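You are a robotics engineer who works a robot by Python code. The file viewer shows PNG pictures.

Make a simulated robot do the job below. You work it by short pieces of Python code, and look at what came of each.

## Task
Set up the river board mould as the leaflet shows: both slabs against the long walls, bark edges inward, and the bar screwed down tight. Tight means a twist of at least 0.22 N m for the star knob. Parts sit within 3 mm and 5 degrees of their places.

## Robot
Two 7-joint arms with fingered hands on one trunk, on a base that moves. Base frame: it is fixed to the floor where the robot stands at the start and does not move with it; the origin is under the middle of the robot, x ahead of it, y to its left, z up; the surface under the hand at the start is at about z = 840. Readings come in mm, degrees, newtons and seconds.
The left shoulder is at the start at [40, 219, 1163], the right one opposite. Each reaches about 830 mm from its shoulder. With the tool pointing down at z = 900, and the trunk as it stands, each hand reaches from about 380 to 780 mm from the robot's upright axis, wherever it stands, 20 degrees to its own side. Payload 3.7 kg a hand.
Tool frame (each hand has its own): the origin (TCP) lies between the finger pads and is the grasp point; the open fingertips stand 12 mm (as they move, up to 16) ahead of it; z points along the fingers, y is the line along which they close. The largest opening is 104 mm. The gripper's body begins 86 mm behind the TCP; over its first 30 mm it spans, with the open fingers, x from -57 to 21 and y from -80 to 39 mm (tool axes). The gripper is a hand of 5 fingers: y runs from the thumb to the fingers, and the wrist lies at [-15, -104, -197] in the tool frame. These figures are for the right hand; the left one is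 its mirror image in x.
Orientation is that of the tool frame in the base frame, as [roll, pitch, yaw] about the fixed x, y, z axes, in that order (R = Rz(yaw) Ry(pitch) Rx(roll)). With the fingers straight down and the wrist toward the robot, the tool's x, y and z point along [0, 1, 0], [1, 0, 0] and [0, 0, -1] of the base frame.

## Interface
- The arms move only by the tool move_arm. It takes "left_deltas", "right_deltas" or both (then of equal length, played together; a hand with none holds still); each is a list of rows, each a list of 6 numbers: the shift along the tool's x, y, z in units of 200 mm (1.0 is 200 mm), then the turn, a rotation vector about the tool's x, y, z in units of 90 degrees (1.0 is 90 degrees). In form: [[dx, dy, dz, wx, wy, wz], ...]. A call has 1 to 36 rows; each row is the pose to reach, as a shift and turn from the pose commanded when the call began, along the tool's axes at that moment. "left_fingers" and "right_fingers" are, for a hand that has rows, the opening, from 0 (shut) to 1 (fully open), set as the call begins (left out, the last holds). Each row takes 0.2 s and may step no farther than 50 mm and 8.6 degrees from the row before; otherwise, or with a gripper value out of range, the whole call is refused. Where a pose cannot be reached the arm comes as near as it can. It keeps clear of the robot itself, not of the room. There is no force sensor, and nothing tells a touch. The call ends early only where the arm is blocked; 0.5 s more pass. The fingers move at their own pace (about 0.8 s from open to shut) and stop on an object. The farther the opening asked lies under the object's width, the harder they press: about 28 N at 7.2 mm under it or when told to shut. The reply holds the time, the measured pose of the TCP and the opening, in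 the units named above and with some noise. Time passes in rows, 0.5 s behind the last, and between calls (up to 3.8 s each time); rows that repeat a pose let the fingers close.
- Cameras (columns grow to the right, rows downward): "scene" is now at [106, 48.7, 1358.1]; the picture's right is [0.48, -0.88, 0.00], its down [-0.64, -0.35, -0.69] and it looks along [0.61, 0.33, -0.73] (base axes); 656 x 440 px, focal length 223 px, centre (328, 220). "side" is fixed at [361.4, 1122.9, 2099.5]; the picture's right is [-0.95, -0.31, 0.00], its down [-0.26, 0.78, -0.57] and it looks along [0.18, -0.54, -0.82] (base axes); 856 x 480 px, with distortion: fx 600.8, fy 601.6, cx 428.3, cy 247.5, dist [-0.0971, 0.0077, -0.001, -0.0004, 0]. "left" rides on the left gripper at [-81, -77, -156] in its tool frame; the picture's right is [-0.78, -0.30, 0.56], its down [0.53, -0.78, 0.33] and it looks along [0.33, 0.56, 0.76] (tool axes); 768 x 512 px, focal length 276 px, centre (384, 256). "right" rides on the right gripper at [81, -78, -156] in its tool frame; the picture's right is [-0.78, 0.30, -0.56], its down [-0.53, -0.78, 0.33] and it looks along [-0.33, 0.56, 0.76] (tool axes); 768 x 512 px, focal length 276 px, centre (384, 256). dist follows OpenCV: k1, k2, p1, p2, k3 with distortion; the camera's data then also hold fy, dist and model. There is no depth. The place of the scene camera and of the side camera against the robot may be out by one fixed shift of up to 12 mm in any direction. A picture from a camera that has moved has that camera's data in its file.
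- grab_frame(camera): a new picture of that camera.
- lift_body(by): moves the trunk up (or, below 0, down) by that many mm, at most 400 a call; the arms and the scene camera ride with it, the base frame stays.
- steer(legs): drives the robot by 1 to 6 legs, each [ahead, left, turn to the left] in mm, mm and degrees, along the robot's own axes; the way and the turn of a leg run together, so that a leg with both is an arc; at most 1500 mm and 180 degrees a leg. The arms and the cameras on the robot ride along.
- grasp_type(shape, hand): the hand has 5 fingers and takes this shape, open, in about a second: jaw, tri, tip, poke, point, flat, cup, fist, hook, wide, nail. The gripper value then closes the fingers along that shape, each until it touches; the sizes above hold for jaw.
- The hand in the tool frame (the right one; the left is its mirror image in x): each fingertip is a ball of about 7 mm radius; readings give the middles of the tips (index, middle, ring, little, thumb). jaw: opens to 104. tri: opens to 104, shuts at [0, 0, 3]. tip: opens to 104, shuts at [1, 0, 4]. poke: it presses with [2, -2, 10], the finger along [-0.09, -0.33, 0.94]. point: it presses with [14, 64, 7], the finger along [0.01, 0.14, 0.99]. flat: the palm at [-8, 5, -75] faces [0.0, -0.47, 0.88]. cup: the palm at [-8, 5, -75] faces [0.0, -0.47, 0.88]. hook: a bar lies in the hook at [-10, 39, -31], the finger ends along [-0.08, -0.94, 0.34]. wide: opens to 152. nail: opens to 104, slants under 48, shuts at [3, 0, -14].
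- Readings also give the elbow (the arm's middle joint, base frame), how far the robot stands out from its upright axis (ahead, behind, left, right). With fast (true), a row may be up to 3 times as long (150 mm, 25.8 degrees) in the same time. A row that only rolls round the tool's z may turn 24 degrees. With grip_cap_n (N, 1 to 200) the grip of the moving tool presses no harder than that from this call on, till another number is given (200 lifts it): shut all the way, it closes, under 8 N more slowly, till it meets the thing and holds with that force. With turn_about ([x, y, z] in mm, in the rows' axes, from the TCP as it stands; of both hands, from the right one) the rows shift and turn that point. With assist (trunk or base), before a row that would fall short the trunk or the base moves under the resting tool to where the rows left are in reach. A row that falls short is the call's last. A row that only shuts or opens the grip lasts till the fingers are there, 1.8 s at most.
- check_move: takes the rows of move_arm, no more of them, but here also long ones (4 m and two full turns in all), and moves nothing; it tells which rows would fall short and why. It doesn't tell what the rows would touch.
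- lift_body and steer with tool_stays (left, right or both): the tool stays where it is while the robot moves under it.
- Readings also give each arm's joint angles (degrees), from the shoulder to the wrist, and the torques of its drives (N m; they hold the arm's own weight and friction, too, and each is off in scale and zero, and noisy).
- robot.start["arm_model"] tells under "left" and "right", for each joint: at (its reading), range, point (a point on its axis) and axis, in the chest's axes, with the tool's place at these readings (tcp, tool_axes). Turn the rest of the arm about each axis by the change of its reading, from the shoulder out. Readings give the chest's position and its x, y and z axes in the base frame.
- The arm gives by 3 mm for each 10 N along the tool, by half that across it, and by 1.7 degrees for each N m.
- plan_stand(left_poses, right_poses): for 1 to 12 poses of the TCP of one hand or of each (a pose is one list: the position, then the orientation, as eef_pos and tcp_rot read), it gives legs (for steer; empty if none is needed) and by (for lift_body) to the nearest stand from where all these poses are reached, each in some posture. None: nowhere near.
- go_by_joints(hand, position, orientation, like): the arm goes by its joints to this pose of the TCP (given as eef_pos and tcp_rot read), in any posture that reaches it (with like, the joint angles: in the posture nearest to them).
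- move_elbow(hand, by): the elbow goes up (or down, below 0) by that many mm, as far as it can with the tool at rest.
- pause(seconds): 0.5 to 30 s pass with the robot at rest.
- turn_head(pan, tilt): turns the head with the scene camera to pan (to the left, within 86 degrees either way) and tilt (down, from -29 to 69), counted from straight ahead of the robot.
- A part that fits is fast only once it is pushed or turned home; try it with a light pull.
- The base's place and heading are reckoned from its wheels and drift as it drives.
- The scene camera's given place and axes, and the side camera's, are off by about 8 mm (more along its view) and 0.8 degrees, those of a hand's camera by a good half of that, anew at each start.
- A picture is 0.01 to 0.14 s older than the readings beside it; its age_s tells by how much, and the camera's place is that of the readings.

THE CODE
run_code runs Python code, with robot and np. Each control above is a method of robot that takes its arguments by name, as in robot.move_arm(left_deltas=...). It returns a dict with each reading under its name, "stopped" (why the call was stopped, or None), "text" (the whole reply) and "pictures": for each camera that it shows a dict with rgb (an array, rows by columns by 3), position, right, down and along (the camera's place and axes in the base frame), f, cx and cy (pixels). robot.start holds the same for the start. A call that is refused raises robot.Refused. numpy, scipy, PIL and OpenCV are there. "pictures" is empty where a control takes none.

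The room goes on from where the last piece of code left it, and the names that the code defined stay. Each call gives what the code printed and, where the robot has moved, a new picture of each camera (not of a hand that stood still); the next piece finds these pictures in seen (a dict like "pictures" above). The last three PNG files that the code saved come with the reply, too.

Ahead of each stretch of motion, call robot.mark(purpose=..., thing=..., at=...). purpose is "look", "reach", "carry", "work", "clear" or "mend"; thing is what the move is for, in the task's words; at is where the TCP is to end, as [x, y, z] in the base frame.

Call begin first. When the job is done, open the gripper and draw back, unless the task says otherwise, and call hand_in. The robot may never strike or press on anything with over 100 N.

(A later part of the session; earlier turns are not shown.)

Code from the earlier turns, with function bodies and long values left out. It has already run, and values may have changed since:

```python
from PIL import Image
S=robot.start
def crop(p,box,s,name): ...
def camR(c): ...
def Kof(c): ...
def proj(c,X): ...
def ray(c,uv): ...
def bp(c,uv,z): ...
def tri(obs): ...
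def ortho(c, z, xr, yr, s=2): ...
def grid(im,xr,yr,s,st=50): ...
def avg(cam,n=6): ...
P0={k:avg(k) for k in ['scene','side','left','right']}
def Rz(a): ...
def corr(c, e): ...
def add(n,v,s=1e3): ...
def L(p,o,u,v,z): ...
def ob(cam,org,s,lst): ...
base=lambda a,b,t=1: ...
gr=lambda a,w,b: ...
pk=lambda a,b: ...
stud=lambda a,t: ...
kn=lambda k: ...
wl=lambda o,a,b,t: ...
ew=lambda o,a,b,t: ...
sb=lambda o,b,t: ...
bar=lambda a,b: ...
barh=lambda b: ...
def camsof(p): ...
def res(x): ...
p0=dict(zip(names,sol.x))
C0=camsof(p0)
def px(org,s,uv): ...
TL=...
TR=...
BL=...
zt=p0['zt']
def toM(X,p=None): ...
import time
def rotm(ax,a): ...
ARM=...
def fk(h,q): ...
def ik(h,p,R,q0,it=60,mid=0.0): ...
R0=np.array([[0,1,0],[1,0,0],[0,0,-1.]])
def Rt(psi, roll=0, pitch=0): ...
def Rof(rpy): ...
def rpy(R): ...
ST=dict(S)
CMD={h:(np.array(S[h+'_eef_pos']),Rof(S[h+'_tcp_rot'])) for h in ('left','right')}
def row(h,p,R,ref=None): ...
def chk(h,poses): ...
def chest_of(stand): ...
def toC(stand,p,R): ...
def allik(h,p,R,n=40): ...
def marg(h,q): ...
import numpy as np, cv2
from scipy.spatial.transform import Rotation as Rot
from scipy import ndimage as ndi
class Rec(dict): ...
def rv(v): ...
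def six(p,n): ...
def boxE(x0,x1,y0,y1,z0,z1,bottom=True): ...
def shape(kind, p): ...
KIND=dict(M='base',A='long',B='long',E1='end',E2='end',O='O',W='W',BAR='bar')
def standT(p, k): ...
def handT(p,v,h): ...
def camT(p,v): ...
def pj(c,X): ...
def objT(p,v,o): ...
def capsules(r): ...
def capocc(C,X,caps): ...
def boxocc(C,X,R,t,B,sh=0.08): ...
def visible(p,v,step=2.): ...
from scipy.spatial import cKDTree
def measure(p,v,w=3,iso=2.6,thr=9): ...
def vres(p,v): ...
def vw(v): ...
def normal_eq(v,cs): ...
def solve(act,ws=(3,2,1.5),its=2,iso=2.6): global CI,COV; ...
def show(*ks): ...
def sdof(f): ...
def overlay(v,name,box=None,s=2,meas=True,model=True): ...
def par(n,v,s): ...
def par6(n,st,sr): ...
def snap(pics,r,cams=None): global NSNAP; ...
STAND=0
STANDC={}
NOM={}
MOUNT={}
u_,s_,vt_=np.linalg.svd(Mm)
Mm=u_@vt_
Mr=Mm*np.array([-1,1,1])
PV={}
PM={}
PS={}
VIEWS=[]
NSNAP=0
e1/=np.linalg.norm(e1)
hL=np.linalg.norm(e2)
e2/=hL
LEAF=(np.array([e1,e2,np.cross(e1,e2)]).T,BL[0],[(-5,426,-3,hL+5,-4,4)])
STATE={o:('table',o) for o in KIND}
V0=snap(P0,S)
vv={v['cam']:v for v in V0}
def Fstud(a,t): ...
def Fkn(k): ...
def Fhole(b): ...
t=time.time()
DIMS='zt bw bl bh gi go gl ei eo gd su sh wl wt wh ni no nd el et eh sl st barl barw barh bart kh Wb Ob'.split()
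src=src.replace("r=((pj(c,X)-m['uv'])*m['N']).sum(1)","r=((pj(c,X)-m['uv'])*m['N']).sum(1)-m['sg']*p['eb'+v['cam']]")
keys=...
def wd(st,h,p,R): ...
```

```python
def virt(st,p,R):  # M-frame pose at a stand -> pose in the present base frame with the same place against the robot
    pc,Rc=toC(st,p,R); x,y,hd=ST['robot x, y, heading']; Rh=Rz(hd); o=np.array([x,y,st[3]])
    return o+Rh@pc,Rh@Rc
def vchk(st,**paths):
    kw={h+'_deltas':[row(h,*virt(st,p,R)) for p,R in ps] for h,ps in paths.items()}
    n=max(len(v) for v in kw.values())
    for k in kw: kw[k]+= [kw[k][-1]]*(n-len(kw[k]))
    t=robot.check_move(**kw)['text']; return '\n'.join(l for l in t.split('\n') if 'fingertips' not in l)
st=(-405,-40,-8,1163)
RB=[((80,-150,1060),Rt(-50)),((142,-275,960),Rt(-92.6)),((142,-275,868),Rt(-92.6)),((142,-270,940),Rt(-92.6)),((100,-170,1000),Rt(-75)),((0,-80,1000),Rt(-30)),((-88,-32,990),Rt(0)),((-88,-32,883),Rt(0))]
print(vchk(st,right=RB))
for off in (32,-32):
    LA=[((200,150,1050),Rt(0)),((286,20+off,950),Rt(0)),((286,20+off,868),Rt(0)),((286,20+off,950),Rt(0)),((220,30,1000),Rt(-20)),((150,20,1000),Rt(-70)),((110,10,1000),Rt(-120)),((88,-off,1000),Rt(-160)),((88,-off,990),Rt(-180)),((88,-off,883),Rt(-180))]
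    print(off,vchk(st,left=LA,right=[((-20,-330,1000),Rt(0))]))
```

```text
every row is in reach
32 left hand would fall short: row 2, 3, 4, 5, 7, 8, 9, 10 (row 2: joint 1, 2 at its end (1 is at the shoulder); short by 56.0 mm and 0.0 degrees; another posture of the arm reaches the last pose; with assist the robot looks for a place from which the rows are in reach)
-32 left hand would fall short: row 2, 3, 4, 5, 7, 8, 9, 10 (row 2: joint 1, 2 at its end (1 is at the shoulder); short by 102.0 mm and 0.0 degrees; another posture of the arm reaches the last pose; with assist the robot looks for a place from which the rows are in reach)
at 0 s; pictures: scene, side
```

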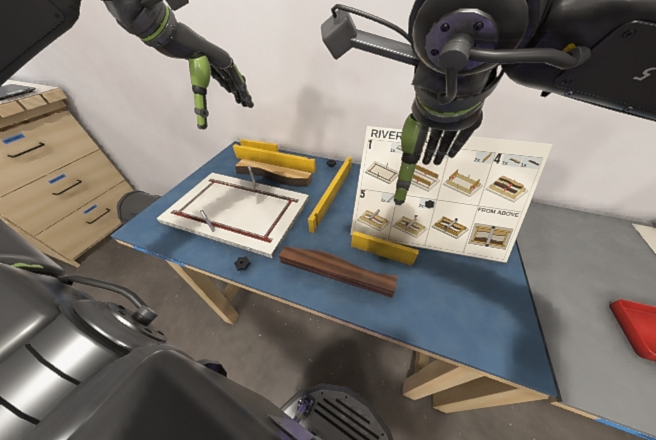

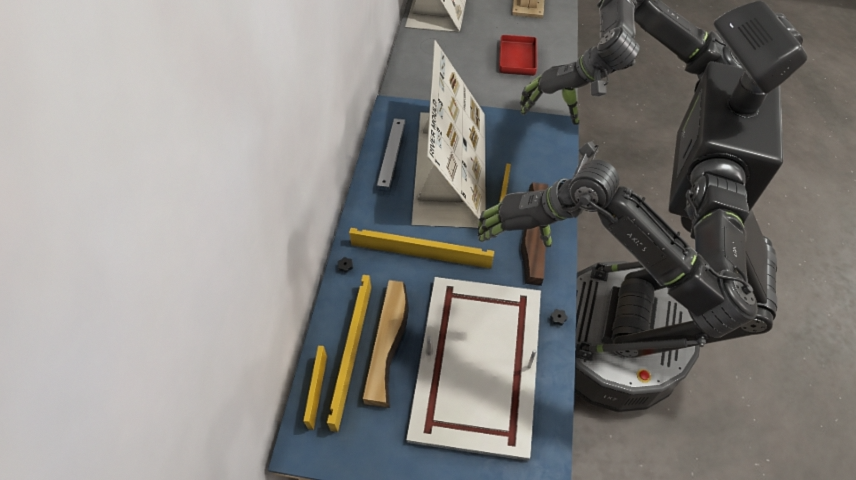

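```python
LOG=[]
def upd(r,quiet=False):
    global ST
    ST=dict(ST); ST.update({k:v for k,v in r.items()}); LOG.append({k:v for k,v in r.items() if k!='pictures'})
    if not quiet or r['stopped']:
        print('t',r.get('time_s'),'stopped',r['stopped'])
    return r
def MT(p=None):
    p=p or PV; return Rz(p['Ma']),np.array([p['Mx'],p['My'],0])
def M2O(X,R=None):   # mould frame (z absolute) -> present odometry frame
    Rm,tm=MT(); Rs,ts=standT(PV,STAND); Y=Rs.T@(Rm@np.array(X,float)+tm-ts)
    return Y if R is None else (Y,Rs.T@Rm@R)
def O2M(X,R=None):
    Rm,tm=MT(); Rs,ts=standT(PV,STAND); Y=Rm.T@(Rs@np.array(X,float)+ts-tm)
    return Y if R is None else (Y,Rm.T@Rs@R)
def leg_to(st):
    X,R=M2O((st[0],st[1],0),Rz(st[2])); x,y,hd=ST['robot x, y, heading']; d=Rz(hd).T@(X-[x,y,0]); turn=np.degrees(np.arctan2(R[1,0],R[0,0]))-hd
    # an arc: the way is given along the turning axes
    a=np.radians(turn); V=np.eye(2) if abs(a)<1e-6 else np.array([[np.sin(a),np.cos(a)-1],[1-np.cos(a),np.sin(a)]])/a
    w=np.linalg.solve(V,d[:2]); return [float(w[0]),float(w[1]),float(turn)]
def newstand(s=8):
    global STAND
    k=max(list(STANDC)+[0])+1; x,y,hd=ST['robot x, y, heading']; STANDC[k]=np.array([x,y,0.])
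    R,t=standT(PV,STAND); d=R@STANDC[k]+t-STANDC[k]
    par('s%dx'%k,d[0],s);par('s%dy'%k,d[1],s);par('s%da'%k,np.degrees(np.arctan2(R[1,0],R[0,0])),1.5); STAND=k
def resync(hs=('left','right')):
    for h in hs: CMD[h]=(np.array(ST[h+'_eef_pos']),Rof(ST[h+'_tcp_rot']))
leg=leg_to(st); print(leg)
robot.mark(purpose='reach',thing='long wall',at=[float(a) for a in M2O((142,-275,868))])
r=upd(robot.steer(legs=[leg])); print(r['text'])
r=upd(robot.turn_head(pan=0,tilt=55)); print(r['text']); print(list(r['pictures']))
```

```text
[47.506493471805015, 460.46654805774807, 1.262525437411877]
t 3.7 stopped None
time_s: 3.7
left_eef_pos: [444.7, 923.2, 1183.0]
left_tcp_rot: [-180.0, 0.3, 91.8]
left_opening: 103.4
left_shape: jaw
left_fingertips: [[-5.1, 57.9, 3.0], [10.9, 58.9, 3.6], [28.6, 60.1, 0.0], [43.1, 56.6, -19.0], [-0.2, -59.0, 1.4]]
left_joint angles: [4.0, 104.8, 25.3, 100.6, 100.7, -79.5, 17.0]
left_joint torques: [5.59, 11.4, 4.67, -1.19, -0.26, 0.71, 0.06]
left_elbow: [80.0, 990.1, 1253.6]
right_eef_pos: [462.8, 556.1, 1156.9]
right_tcp_rot: [-179.9, 0.2, 91.7]
right_opening: 103.3
right_shape: jaw
right_fingertips: [[6.4, 58.3, 3.0], [-10.5, 58.6, 4.0], [-27.1, 59.1, -0.3], [-43.5, 57.0, -18.8], [-0.3, -58.7, 2.7]]
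right_joint angles: [115.4, 5.0, -79.6, 96.6, -100.6, 100.5, -90.5]
right_joint torques: [15.34, 1.6, 6.21, -1.78, -0.83, 0.25, 0.05]
right_elbow: [374.7, 244.1, 1302.8]
trunk travel left (down, up): [-400.0, 71.0]
robot x, y, heading: [44.3, 463.7, 1.5]
stands out: [495.0, 344.0, 595.0, 281.0]
chest position: [46.7, 468.0, 1163.7]
chest axes: [[0.9996, 0.0291, -0.0015], [-0.0291, 0.9996, -0.003], [0.0014, 0.003, 1.0]]
head pan, tilt: [28.4, 46.4]
t 5.0 stopped None
time_s: 5.0
left_eef_pos: [445.2, 921.9, 1184.0]
left_tcp_rot: [-180.0, 0.2, 91.8]
left_opening: 103.4
left_shape: jaw
left_fingertips: [[-5.1, 57.9, 3.0], [10.9, 58.9, 3.6], [28.6, 60.1, 0.0], [43.1, 56.6, -19.0], [-0.2, -59.0, 1.4]]
left_joint angles: [4.0, 104.8, 25.3, 100.6, 100.7, -79.4, 17.0]
left_joint torques: [5.92, 10.6, 4.51, -1.61, -0.36, 0.73, 0.03]
left_elbow: [80.0, 990.1, 1253.6]
right_eef_pos: [461.2, 555.7, 1156.5]
right_tcp_rot: [-179.9, 0.1, 91.6]
right_opening: 103.3
right_shape: jaw
right_fingertips: [[6.4, 58.3, 3.0], [-10.5, 58.6, 4.0], [-27.1, 59.1, -0.3], [-43.5, 57.0, -18.8], [-0.3, -58.7, 2.7]]
right_joint angles: [115.3, 5.0, -79.6, 96.6, -100.6, 100.4, -90.4]
right_joint torques: [14.9, 0.79, 6.28, -2.03, -0.86, 0.24, 0.04]
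right_elbow: [374.7, 244.1, 1302.8]
trunk travel left (down, up): [-400.0, 71.0]
robot x, y, heading: [44.3, 463.8, 1.5]
stands out: [495.0, 344.0, 594.0, 281.0]
chest position: [46.7, 466.7, 1163.0]
chest axes: [[0.9996, 0.0291, -0.0014], [-0.0291, 0.9996, -0.0024], [0.0013, 0.0024, 1.0]]
head pan, tilt: [0.0, 55.1]
[]
at 5 s; pictures: scene, right, left, side
```

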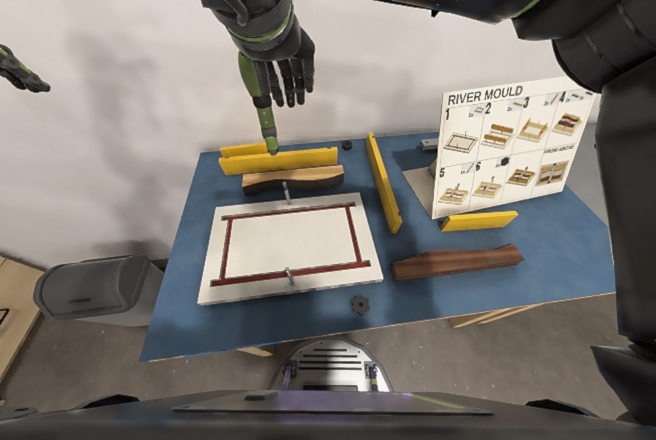

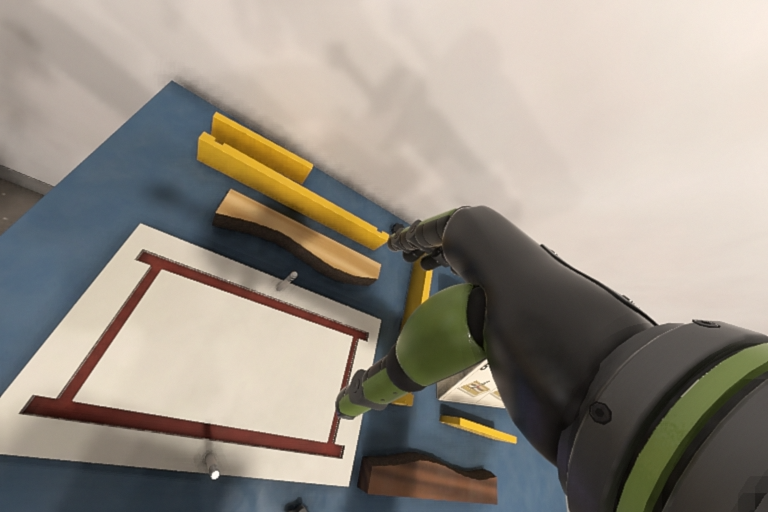

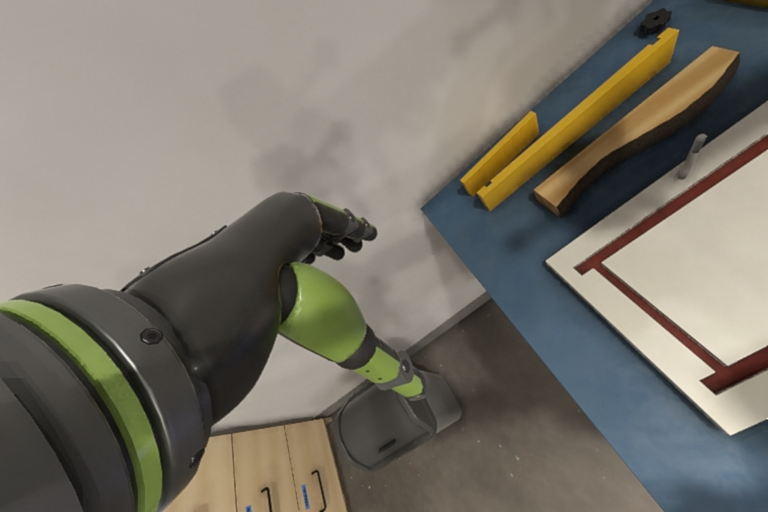

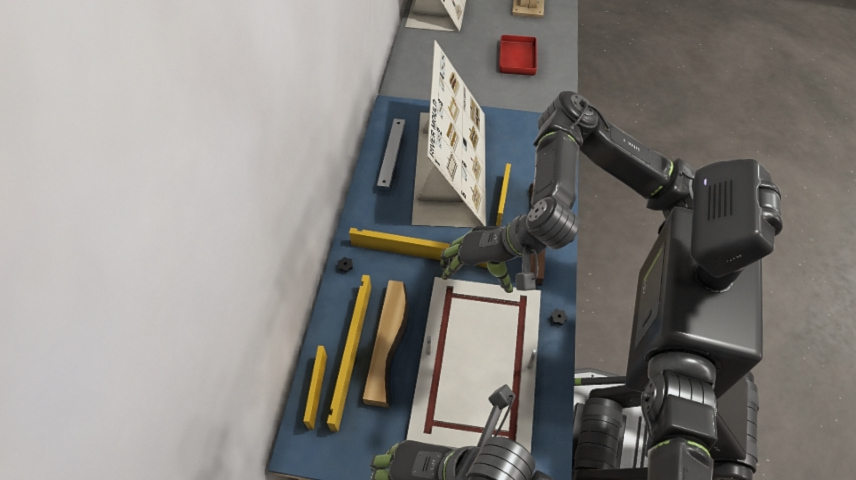

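```python
def camhand(c,h):
    Rc=camR(c).T; Rh=Rc@MOUNT[h][0].T; return c['position']-Rh@MOUNT[h][1],Rh
def grab(cams=('scene','side','left','right'),n=4):
    pics={k:avg(k,n) for k in cams}
    for c in pics.values(): c.pop('r');c.pop('frs')
    return pics
newstand(); resync()
pics=grab()
for h in('left','right'):
    X,Q=camhand(pics[h],h); print(h,X,np.round(rpy(Q),2).tolist(),ST[h+'_eef_pos'],ST[h+'_tcp_rot'], seen[h]['position'])
V1=snap(pics,ST)
solve(V1,ws=(8,5,3)); solve(V0+V1,ws=(2,1.5))
show(*DIMS); show('left','right');show('scene','side'); show('s1x','s1y','s1a'); show('n2left','n2right')
crop(pics['scene'],(425,70,610,225),7,'a.png')
overlay(V1[3],'b.png',(0,70,540,512),2.5)
```

```text
left [ 444.6  921.8 1184.2] [-179.88, 0.2, 91.76] [445.2, 921.9, 1184.0] [-180.0, 0.2, 91.8] [ 370.   839.2 1340.6]
right [ 461.9  554.7 1156.6] [-179.74, 0.09, 91.73] [461.2, 555.7, 1156.5] [-179.9, 0.1, 91.6] [ 382.8  633.4 1312.8]
  view 4 scene 1200 med|r| 0.11 {'A': '94:0.12', 'B': '197:0.09', 'BAR': '16:0.10', 'E2': '100:0.12', 'M': '543:0.10', 'O': '74:0.09', 'W': '176:0.25'}
  view 5 side 1401 med|r| 0.09 {'A': '241:0.08', 'B': '150:0.11', 'BAR': '50:0.04', 'E1': '123:0.12', 'E2': '103:0.09', 'M': '569:0.09', 'O': '161:0.08', 'W': '4:0.15'}
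  view 6 left 794 med|r| 0.07 {'A': '244:0.07', 'E1': '97:0.13', 'M': '271:0.05', 'O': '182:0.06'}
  view 7 right 1291 med|r| 0.06 {'A': '262:0.07', 'B': '36:0.19', 'E1': '105:0.13', 'E2': '7:0.08', 'M': '555:0.04', 'O': '178:0.08', 'W': '148:0.13'}
  view 0 scene 887 med|r| 0.09 {'A': '21:0.06', 'B': '149:0.10', 'E2': '102:0.10', 'M': '313:0.07', 'O': '112:0.09', 'W': '182:0.14'}
  view 1 side 1757 med|r| 0.08 {'A': '240:0.08', 'B': '209:0.10', 'BAR': '49:0.03', 'E1': '121:0.11', 'E2': '68:0.10', 'M': '812:0.08', 'O': '188:0.08', 'W': '60:0.13'}
  view 2 left 1534 med|r| 0.07 {'A': '98:0.09', 'B': '297:0.04', 'BAR': '13:0.03', 'E2': '135:0.08', 'M': '682:0.06', 'O': '153:0.07', 'W': '144:0.13'}
  view 3 right 1104 med|r| 0.07 {'A': '87:0.09', 'B': '319:0.04', 'E2': '168:0.07', 'M': '288:0.09', 'O': '108:0.07', 'W': '132:0.18'}
  view 4 scene 1162 med|r| 0.11 {'A': '95:0.12', 'B': '197:0.09', 'BAR': '15:0.08', 'E2': '100:0.11', 'M': '509:0.10', 'O': '71:0.09', 'W': '175:0.26'}
  view 5 side 1372 med|r| 0.08 {'A': '240:0.08', 'B': '135:0.10', 'BAR': '49:0.03', 'E1': '121:0.11', 'E2': '102:0.09', 'M': '566:0.09', 'O': '155:0.08', 'W': '4:0.14'}
  view 6 left 759 med|r| 0.06 {'A': '244:0.07', 'E1': '97:0.11', 'M': '236:0.03', 'O': '182:0.07'}
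  view 7 right 1271 med|r| 0.07 {'A': '258:0.07', 'B': '33:0.26', 'E1': '104:0.13', 'E2': '4:0.18', 'M': '554:0.05', 'O': '179:0.07', 'W': '139:0.12'}
zt=838.52(2.29) bw=256.74(0.81) bl=401.41(1.26) bh=21.28(0.28) gi=79.75(0.26) go=96.79(0.33) gl=181.24(0.59) ei=150.02(0.47) eo=163.09(0.52) gd=6.70(0.35) su=112.20(0.66) sh=83.04(1.24) wl=361.18(1.14) wt=15.97(0.14) wh=55.35(0.28) ni=150.67(0.86) no=163.64(0.85) nd=6.09(0.34) el=171.24(0.59) et=11.91(0.15) eh=54.77(0.34) sl=299.34(0.95) st=33.49(0.26) barl=256.92(1.35) barw=31.92(0.90) barh=32.67(0.89) bart=15.54(1.02) kh=19.38(1.18) Wb=5.02(0.12) Ob=7.74(0.27)
left0=-0.00(1.58) left1=6.23(1.60) left2=-3.50(1.75) left3=0.13(0.11) left4=0.17(0.09) left5=0.36(0.14) right0=-0.26(1.71) right1=-2.59(1.56) right2=-1.13(1.59) right3=0.04(0.11) right4=0.11(0.10) right5=0.37(0.14)
scene0=-1.58(1.66) scene1=-5.80(1.90) scene2=5.14(1.80) scene3=-0.31(0.09) scene4=-0.47(0.13) scene5=0.10(0.15) side0=-10.89(3.44) side1=-3.85(2.64) side2=-3.24(4.01) side3=-0.22(0.08) side4=0.18(0.12) side5=0.23(0.15)
s1x=0.58(1.34) s1y=-3.36(1.51) s1a=-0.07(0.07)
n2left0=-0.22(0.33) n2left1=-0.21(0.32) n2left2=0.03(0.31) n2left3=-0.03(0.06) n2left4=0.07(0.07) n2left5=-0.07(0.06) n2right0=0.03(0.33) n2right1=0.07(0.32) n2right2=0.12(0.31) n2right3=0.02(0.06) n2right4=0.01(0.06) n2right5=0.03(0.07)
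at 5 s; pictures: a.png, b.png
```

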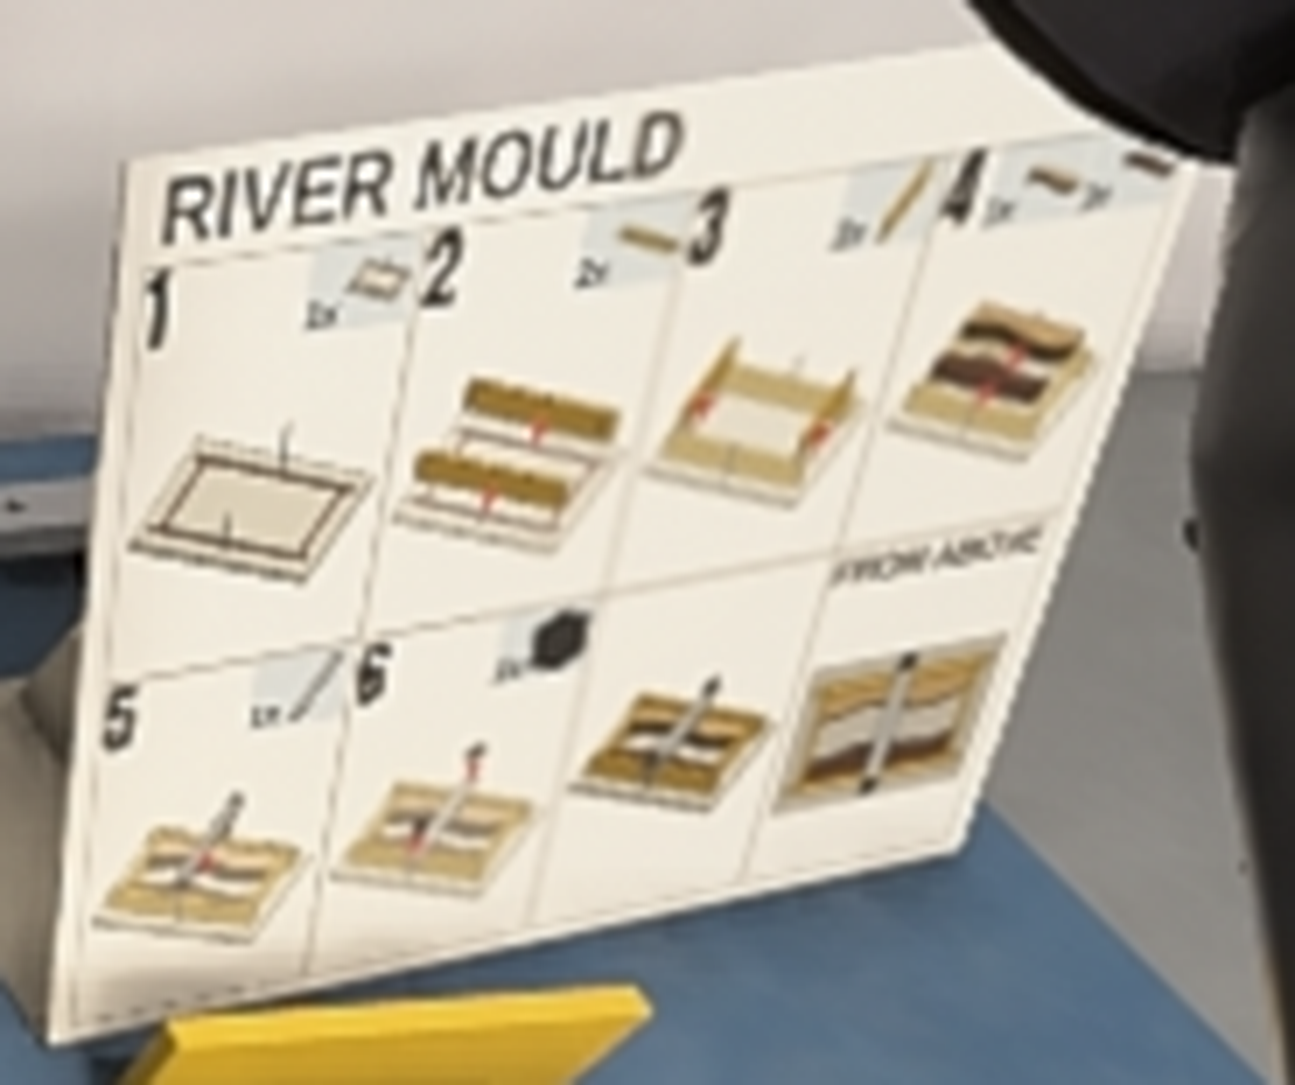

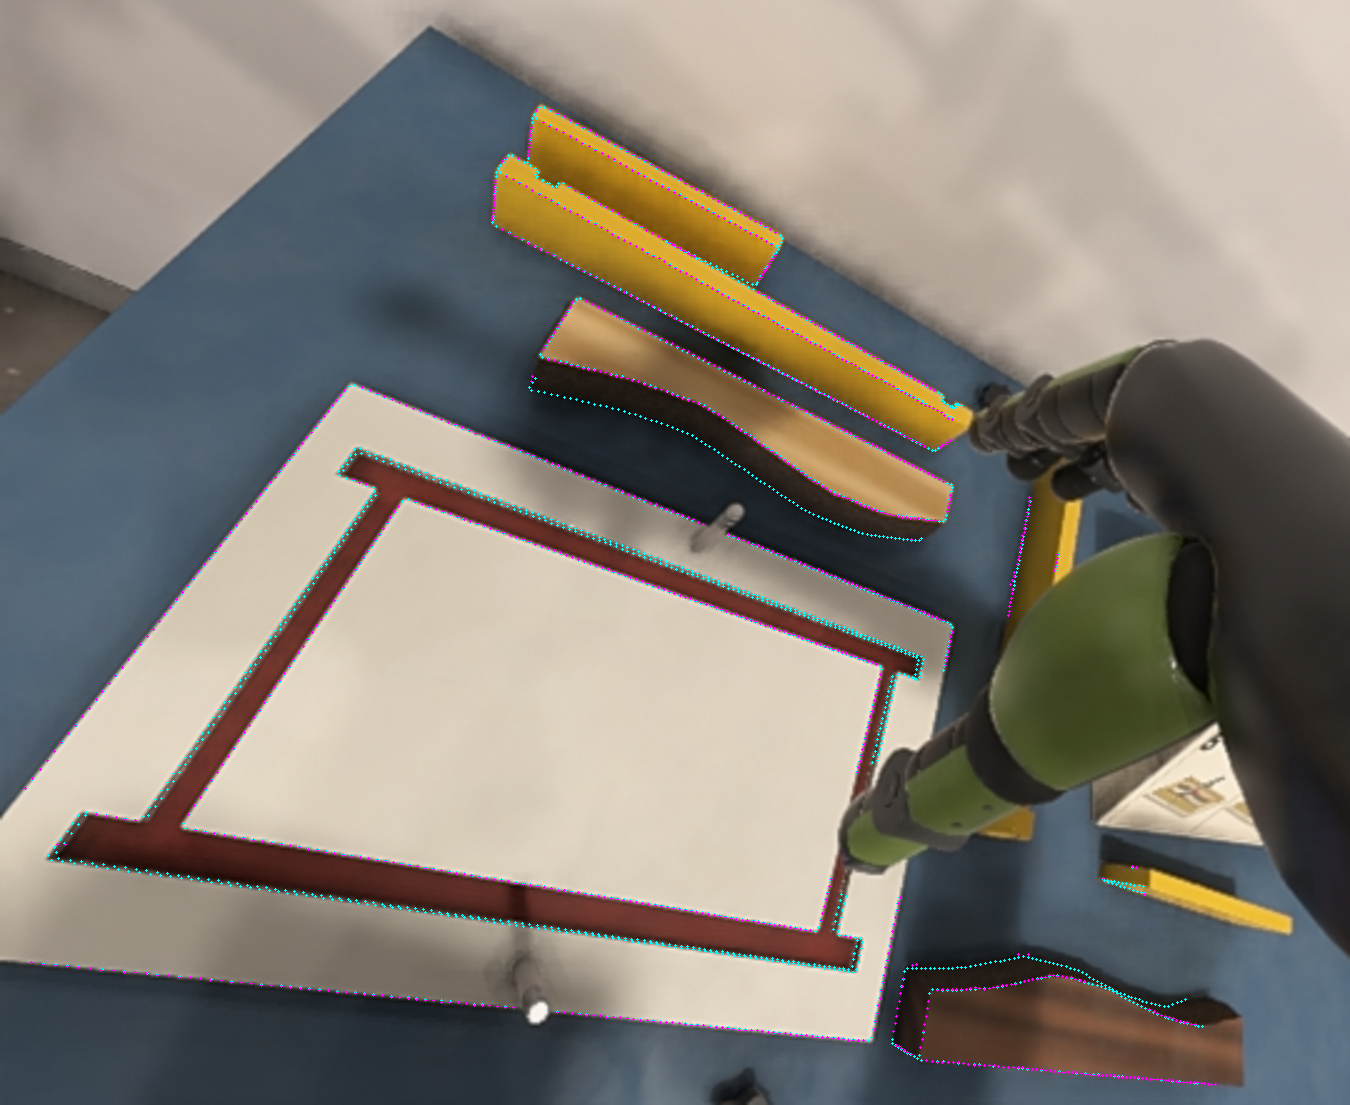

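```python
from scipy.interpolate import PchipInterpolator, CubicSpline
def mkpath(start,wps,dmax=42.,amax=7.8,n=None,ease=True):
    ps=[start]+list(wps); X=np.array([p for p,R in ps],float)
    # rotations as unwrapped z-y-x angles against the fingers-down frame
    E=np.array([Rot.from_matrix(R@R0.T).as_euler('ZXY',degrees=True) for p,R in ps]); E[:,0]=np.degrees(np.unwrap(np.radians(E[:,0])))
    seg=np.maximum(np.maximum(np.linalg.norm(np.diff(X,axis=0),axis=1)/dmax,np.linalg.norm(np.diff(E,axis=0),axis=1)/amax),1e-3); s=np.r_[0,np.cumsum(seg)]
    f=PchipInterpolator(s,np.c_[X,E]); ss=np.linspace(0,s[-1],600); Y=f(ss); d=np.diff(Y,axis=0)
    c=np.r_[0,np.cumsum(np.maximum(np.maximum(np.linalg.norm(d[:,:3],axis=1)/dmax,np.linalg.norm(d[:,3:],axis=1)/amax),1e-9))]
    N=max(1,int(np.ceil(c[-1]+(1.4 if ease and c[-1]>1 else 0)))); N=max(N,n or 0)
    w=np.ones(N)
    if ease and N>=3: w[0]=.55; w[-1]=.3; w[-2]=min(w[-2],.75)
    t=np.cumsum(w)/w.sum()*c[-1]; Y=f(np.interp(t,c,ss))
    return [(y[:3],Rot.from_euler('ZXY',y[3:],degrees=True).as_matrix()@R0) for y in Y]
def actual(h):
    c=robot.grab_frame(camera=h)['pictures'][h]; return camhand(c,h)
def sync(*hs):
    for h in hs or ('left','right'): CMD[h]=actual(h)
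def go(left=None,right=None,lf=None,rf=None,check=True,dry=False,raw=False,quiet=False,dmax=42.,amax=7.8,ease=True,**kw):
    W={h:w for h,w in(('left',left),('right',right)) if w is not None}
    PP={h:(w if raw else mkpath(CMD[h],w,dmax,amax,ease=ease)) for h,w in W.items()}; n=max(len(p) for p in PP.values())
    PP={h:(p if len(p)==n else (p+[p[-1]]*(n-len(p)) if raw else mkpath(CMD[h],W[h],dmax,amax,n=n,ease=ease))) for h,p in PP.items()}
    assert n<=36,n
    a={h+'_deltas':[[float(z) for z in row(h,p,R)] for p,R in P_] for h,P_ in PP.items()}
    if check or dry:
        t=robot.check_move(**a)['text']; t='\n'.join(l for l in t.split('\n') if 'fingertips' not in l)
        if dry: print(n,'rows:',t); return PP
        if 'fall short' in t: raise Exception(t)
    if lf is not None: a['left_fingers']=lf
    if rf is not None: a['right_fingers']=rf
    r=upd(robot.move_arm(**a,**kw),quiet)
    for h in PP:
        CMD[h]=PP[h][-1]
        if not quiet:
            X,Q=actual(h); e=Rot.from_matrix(Q@CMD[h][1].T).as_rotvec(degrees=True)
            print(h,n,'rows; at M',O2M(X),'off cmd (M axes)',np.round(O2M(X)-O2M(CMD[h][0]),2).tolist(),np.round(e@M2O((0,0,0),np.eye(3))[1],2).tolist(),'open',r[h+'_opening'],'q',r[h+'_joint angles'],'tau',r[h+'_joint torques'])
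    return r
def look(cams=('scene','side','left','right'),n=3):
    pics=grab(set(cams)|{'left','right'},n); vs=snap(pics,ST,cams)
    hd={h:camhand(pics[h],h) for h in('left','right')}
    for v in vs: v['hand']=hd
    for h in hd:
        for i in range(6): PS['n%d%s%d'%(NSNAP,h,i)]=[.15,.03][i//3]
    return vs
for vs,pp in((V0,P0),(V1,pics)):
    hd={h:camhand(pp[h],h) for h in('left','right')}
    for v in vs: v['hand']=hd
    for h in hd:
        for i in range(6): PS['n%d%s%d'%(vs[0]['snap'],h,i)]=[.15,.03][i//3]
import io,contextlib
def qsolve(*a,**k):
    with contextlib.redirect_stdout(io.StringIO()): solve(*a,**k)
qsolve(V0+V1,ws=(2,1.5)); show('left','right','zt')
def onpart(o,X,R,p=None):  # pose in a table part's frame -> odometry frame
    p=p or PV; Ro,to=Rz(p[o+'a']),np.array([p[o+'x'],p[o+'y'],p['zt']]); Rs,ts=standT(p,STAND)
    return Rs.T@(Ro@np.array(X,float)+to-ts),Rs.T@Ro@R
def mark(pu,th,X): robot.mark(purpose=pu,thing=th,at=[round(float(a),1) for a in X])
sync()
g=onpart('B',(0,-32,31),Rt(0)); pre=onpart('B',(0,-32,92),Rt(0)); print(O2M(g[0]),O2M(CMD['right'][0]))
mark('reach','long wall',g[0])
r=go(right=[M2O((118,-190,1040),Rt(-68)),pre],rf=0.45)
V2=look()
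solve(V2,ws=(4,2.5,1.5)); show('right','zt'); print(O2M(onpart('B',(0,-32,31),Rt(0))[0]))
```

```text
left0=0.10(1.54) left1=5.66(1.57) left2=-3.12(1.74) left3=0.12(0.10) left4=0.11(0.08) left5=0.28(0.13) right0=-0.78(1.68) right1=-2.52(1.52) right2=-1.38(1.55) right3=0.16(0.10) right4=0.17(0.08) right5=0.42(0.13) zt=838.90(2.28)
[ 142.5 -273.2  869.9] [  25.6  -26.  1156.6]
t 8.7 stopped None
right 13 rows; at M [ 142.2 -273.3  932.5] off cmd (M axes) [-0.34, -0.13, 1.59] [0.26, -0.05, 0.08] open 47.3 q [99.4, 10.9, -113.7, 67.2, -97.3, 101.3, -42.2] tau [19.7, -0.59, 5.18, -1.21, -0.61, 0.8, 0.0]
  view 8 scene 1145 med|r| 0.10 {'A': '106:0.11', 'B': '135:0.06', 'BAR': '9:0.09', 'E1': '6:0.18', 'E2': '99:0.11', 'M': '501:0.09', 'O': '115:0.10', 'W': '174:0.23'}
  view 9 side 1562 med|r| 0.09 {'A': '239:0.08', 'B': '189:0.12', 'BAR': '49:0.04', 'E1': '121:0.10', 'E2': '27:0.20', 'M': '609:0.08', 'O': '210:0.09', 'W': '118:0.17'}
  view 10 left 823 med|r| 0.06 {'A': '236:0.07', 'E1': '99:0.12', 'M': '234:0.03', 'O': '254:0.07'}
  view 11 right 1142 med|r| 0.07 {'A': '26:0.17', 'B': '445:0.09', 'BAR': '272:0.04', 'E2': '18:0.19', 'M': '284:0.07', 'O': '97:0.08'}
right0=-0.11(1.09) right1=-2.22(0.76) right2=-1.34(1.44) right3=0.17(0.08) right4=0.17(0.06) right5=0.42(0.10) zt=841.06(1.86)
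[ 141.9 -272.2  872.1]
at 9 s; pictures: scene, right, side
```

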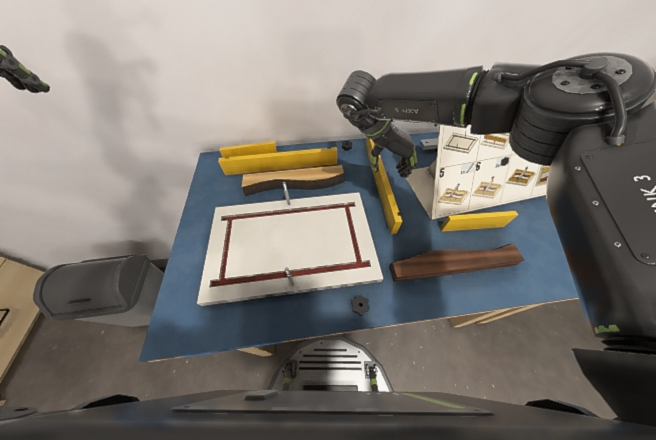

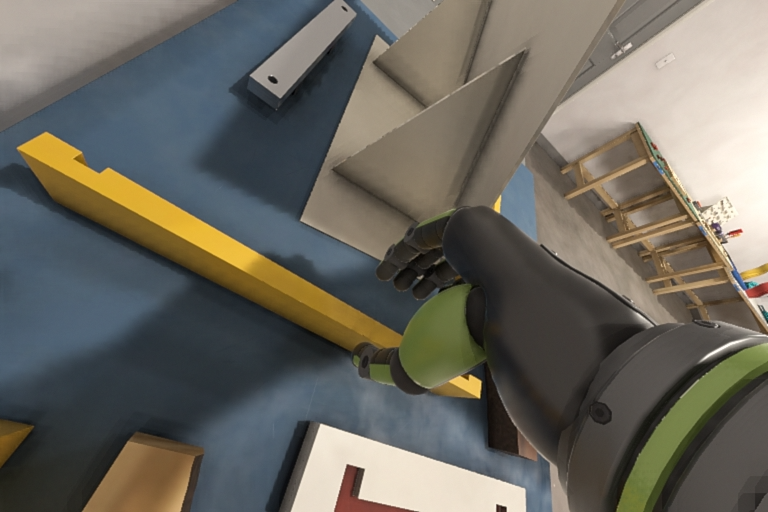

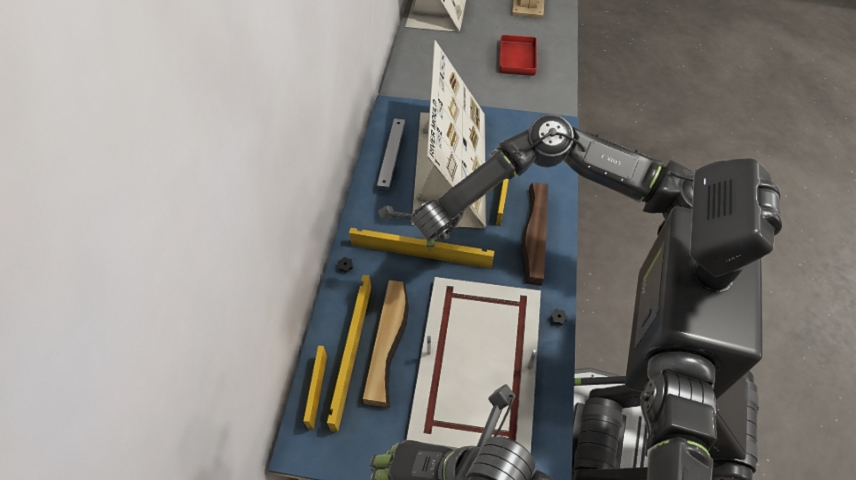

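```python
qsolve(V0+V1+V2,ws=(1.5,)); show('right','zt')
crop(V2[3]['c'],(220,0,560,260),4,'a.png')
sync('right')
g=onpart('B',(0,-32,30),Rt(0))
r=go(right=[g],dmax=30)
r=go(right=[g],rf=0.0,raw=True); print(r['right_fingertips'])
V3=look(('right','scene','side')); solve(V3,ws=(2,1.5))
overlay(V3[0],'b.png',(0,0,600,512),2,meas=False)
```

```text
right0=-0.13(1.09) right1=-2.22(0.76) right2=-1.32(1.45) right3=0.17(0.08) right4=0.17(0.06) right5=0.42(0.10) zt=841.02(1.86)
t 10.0 stopped None
right 4 rows; at M [ 142.8 -273.1  872.3] off cmd (M axes) [0.91, -0.8, 1.24] [-0.34, -0.19, 0.07] open 47.3 q [93.1, 9.2, -116.1, 64.4, -100.5, 96.6, -39.9] tau [19.34, -1.64, 4.88, -1.49, -0.59, 0.77, 0.02]
t 11.9 stopped None
right 1 rows; at M [ 143.4 -274.1  872.1] off cmd (M axes) [1.51, -1.8, 1.08] [-0.37, -0.26, 0.11] open 12.0 q [93.1, 9.2, -116.1, 64.5, -100.5, 96.7, -40.0] tau [19.51, -1.53, 4.9, -1.41, -0.43, 0.63, 0.06]
[[5.5, 11.0, 3.6], [-10.9, 8.5, 3.7], [-27.4, 11.4, 0.9], [-42.4, 6.8, -12.7], [-0.4, -20.2, 2.9]]
  view 12 right 627 med|r| 0.13 {'B': '122:1.20', 'BAR': '149:0.07', 'E2': '48:0.15', 'M': '206:0.07', 'O': '64:0.17', 'W': '38:0.40'}
  view 13 scene 1018 med|r| 0.12 {'A': '106:0.10', 'B': '56:0.70', 'E1': '6:0.19', 'E2': '70:0.11', 'M': '507:0.10', 'O': '115:0.10', 'W': '158:0.28'}
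  view 14 side 1426 med|r| 0.09 {'A': '240:0.07', 'B': '90:0.22', 'BAR': '49:0.05', 'E1': '121:0.11', 'E2': '5:0.22', 'M': '608:0.08', 'O': '210:0.09', 'W': '103:0.15'}
at 12 s; pictures: scene, right, side, a.png, b.png
```

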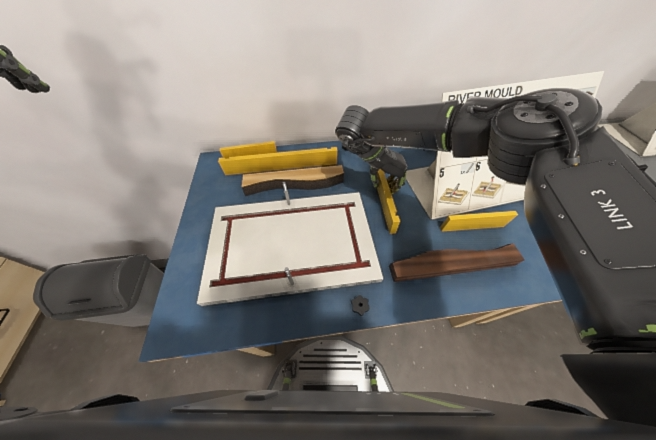

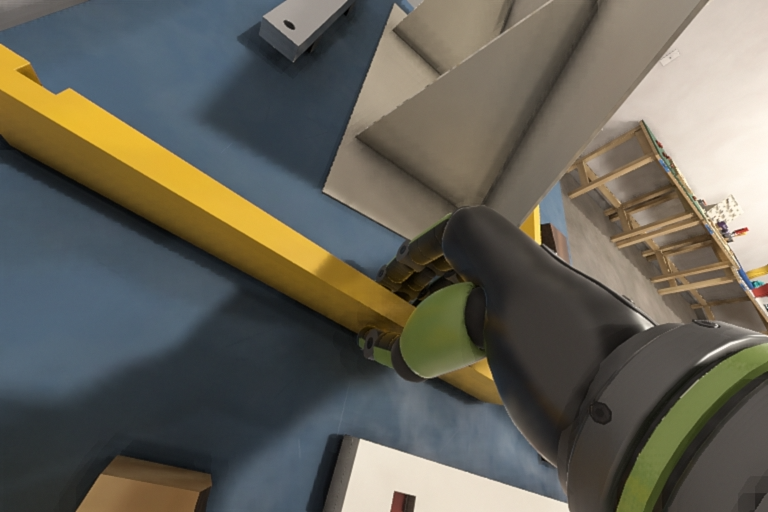

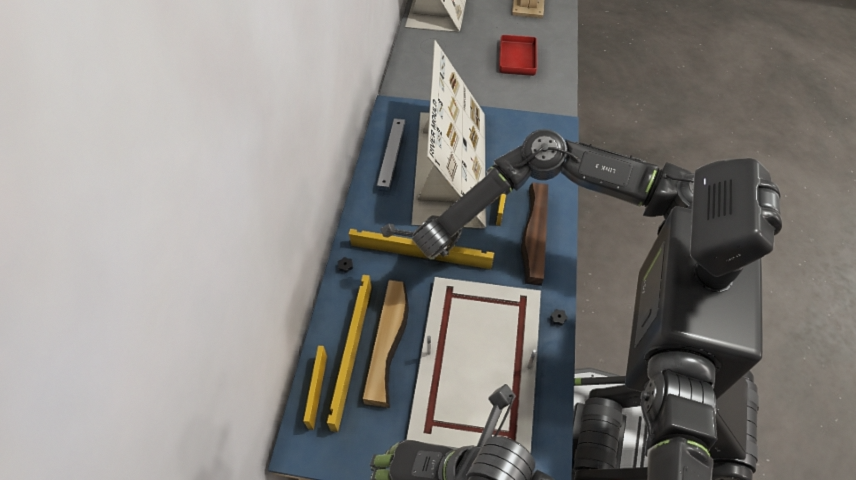

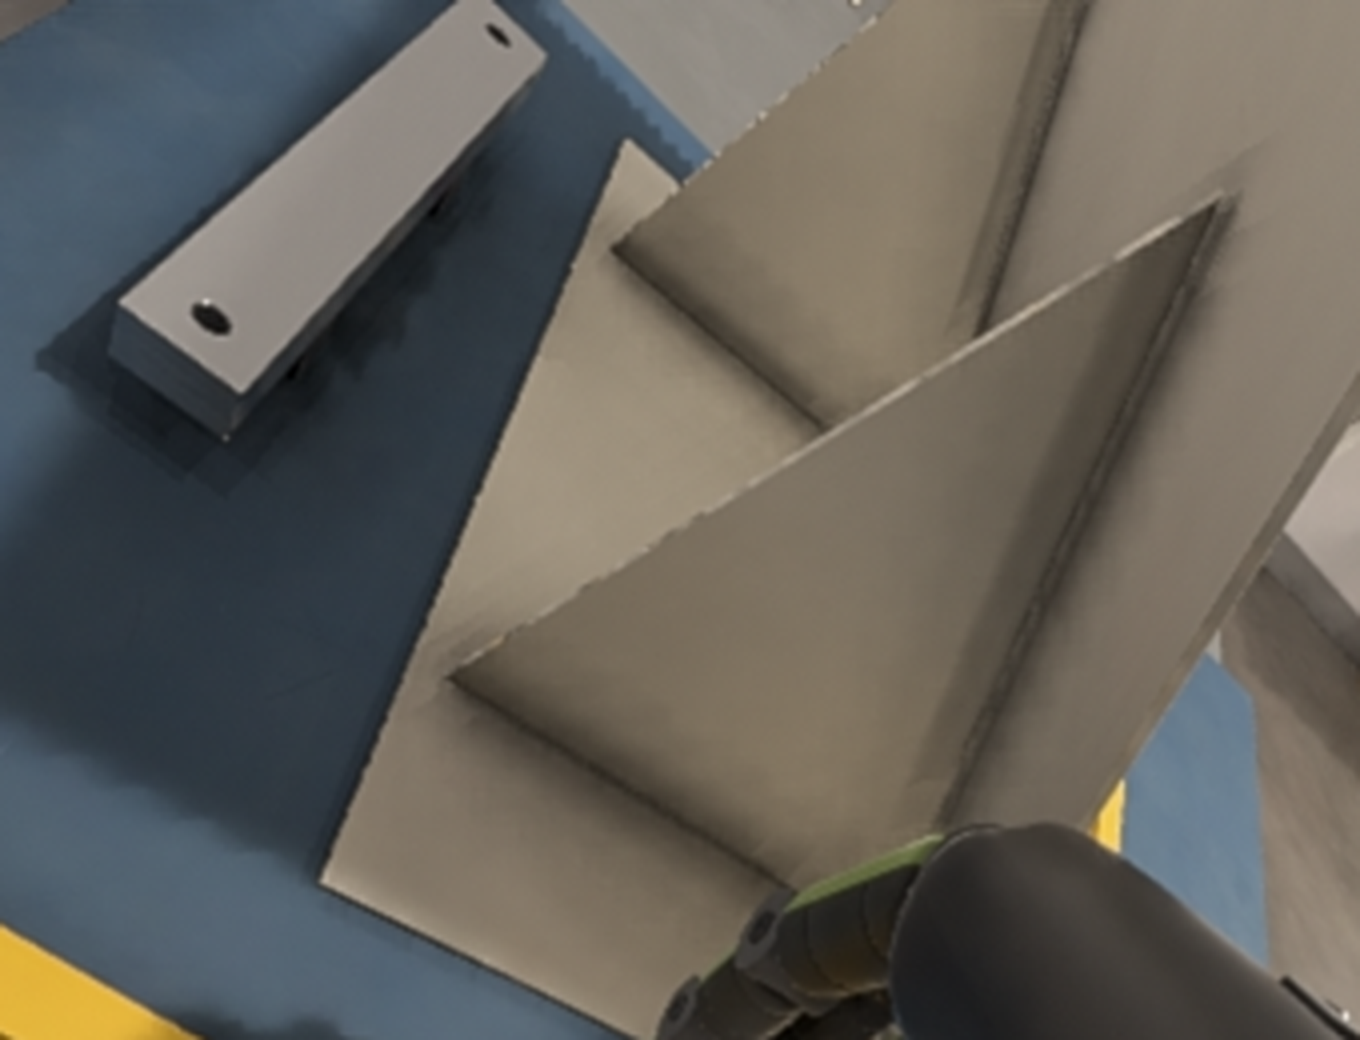

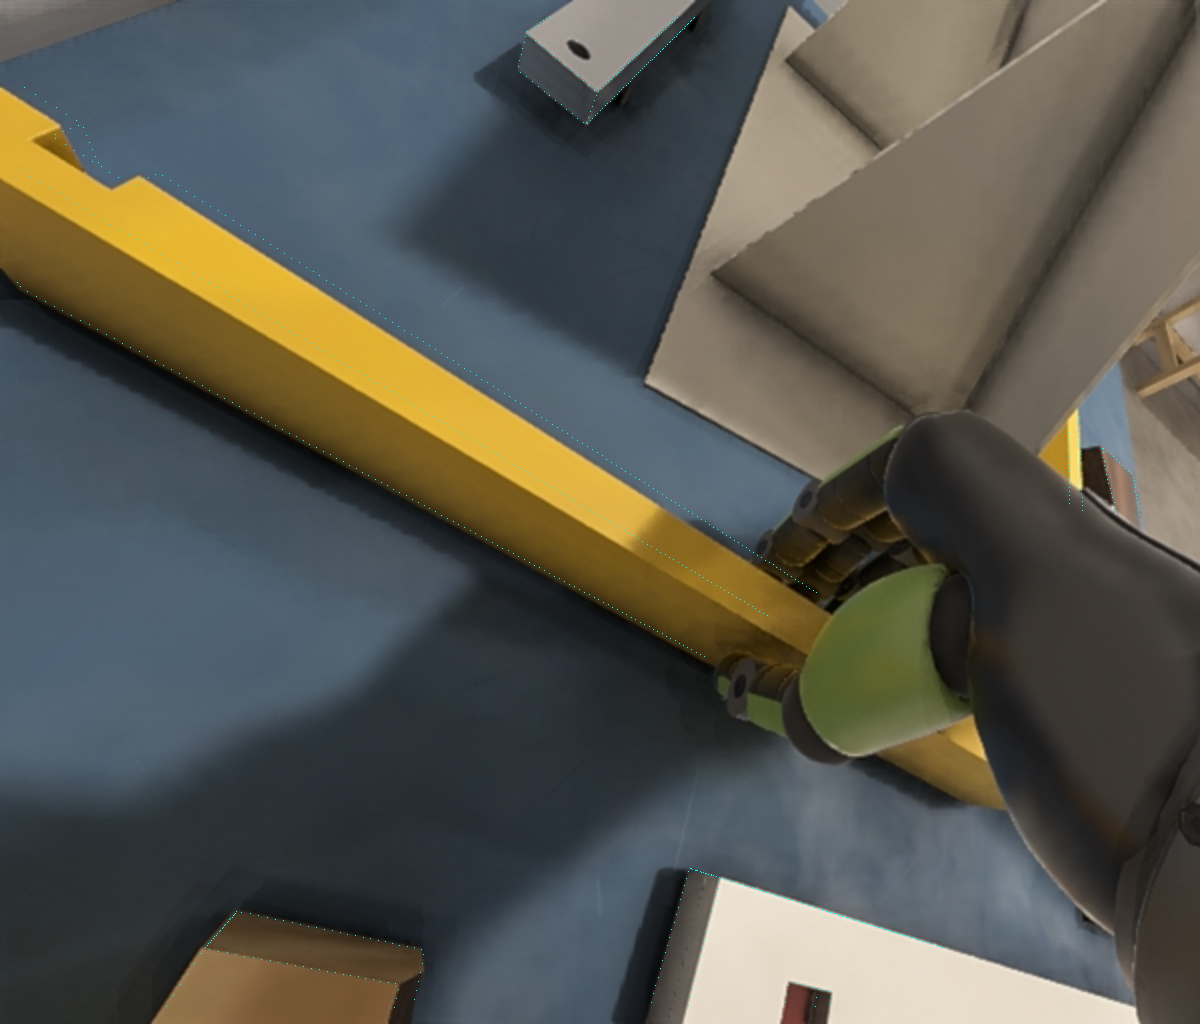

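```python
def hold(o,h,name,v,st=(6,6,4),sr=(3,10,3),init=None):
    Ro,to=objT(PV,v,o); Rh,th=handT(PV,v,h); NOM[name]=(Rh.T@Ro,Rh.T@(to-th)); par6(name,st,sr); STATE[o]=('held',h,name)
    if init is not None:
        for i in range(6): PV[name+str(i)]=float(init[i])
def inhand(name):
    R,t=NOM[name]; e=six(PV,name); return R@rv(e[3:]),t+R@e[:3]
hold('B','right','gB0',V3[0],init=(-1,0,0.5,0,-7,0))
for v in V3: v['state']=dict(STATE)
solve(V3,ws=(6,4,2,1.5)); show('gB0'); print(inhand('gB0'))
Ro,to=objT(PV,V3[0],'B'); print(Rot.from_matrix(Rz(PV['Ba']).T@Ro).as_rotvec(degrees=True),(to-[PV['Bx'],PV['By'],PV['zt']])@Rz(PV['Ba']))
overlay(V3[0],'b.png',(0,0,600,512),2,meas=False)
```

```text
view 12 right 882 med|r| 0.10 {'B': '348:0.12', 'BAR': '150:0.07', 'E2': '49:0.15', 'M': '204:0.06', 'O': '95:0.14', 'W': '36:0.37'}
  view 13 scene 1038 med|r| 0.11 {'A': '105:0.12', 'B': '78:0.09', 'E1': '6:0.19', 'E2': '70:0.11', 'M': '507:0.09', 'O': '115:0.09', 'W': '157:0.24'}
  view 14 side 1448 med|r| 0.09 {'A': '240:0.07', 'B': '111:0.14', 'BAR': '49:0.05', 'E1': '121:0.11', 'E2': '6:0.23', 'M': '608:0.08', 'O': '210:0.09', 'W': '103:0.14'}
gB00=-1.46(0.58) gB01=-0.50(0.48) gB02=1.51(1.71) gB03=0.03(0.20) gB04=-3.63(0.24) gB05=-0.22(0.15)
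(array([[-0. ,  1. ,  0. ],
       [ 1. ,  0. , -0.1],
       [-0.1,  0. , -1. ]]), array([30., -3., 29.]))
[ 0.  -3.7 -0.2] [-1.6 -0.6  1.3]
at 12 s; pictures: b.png
```

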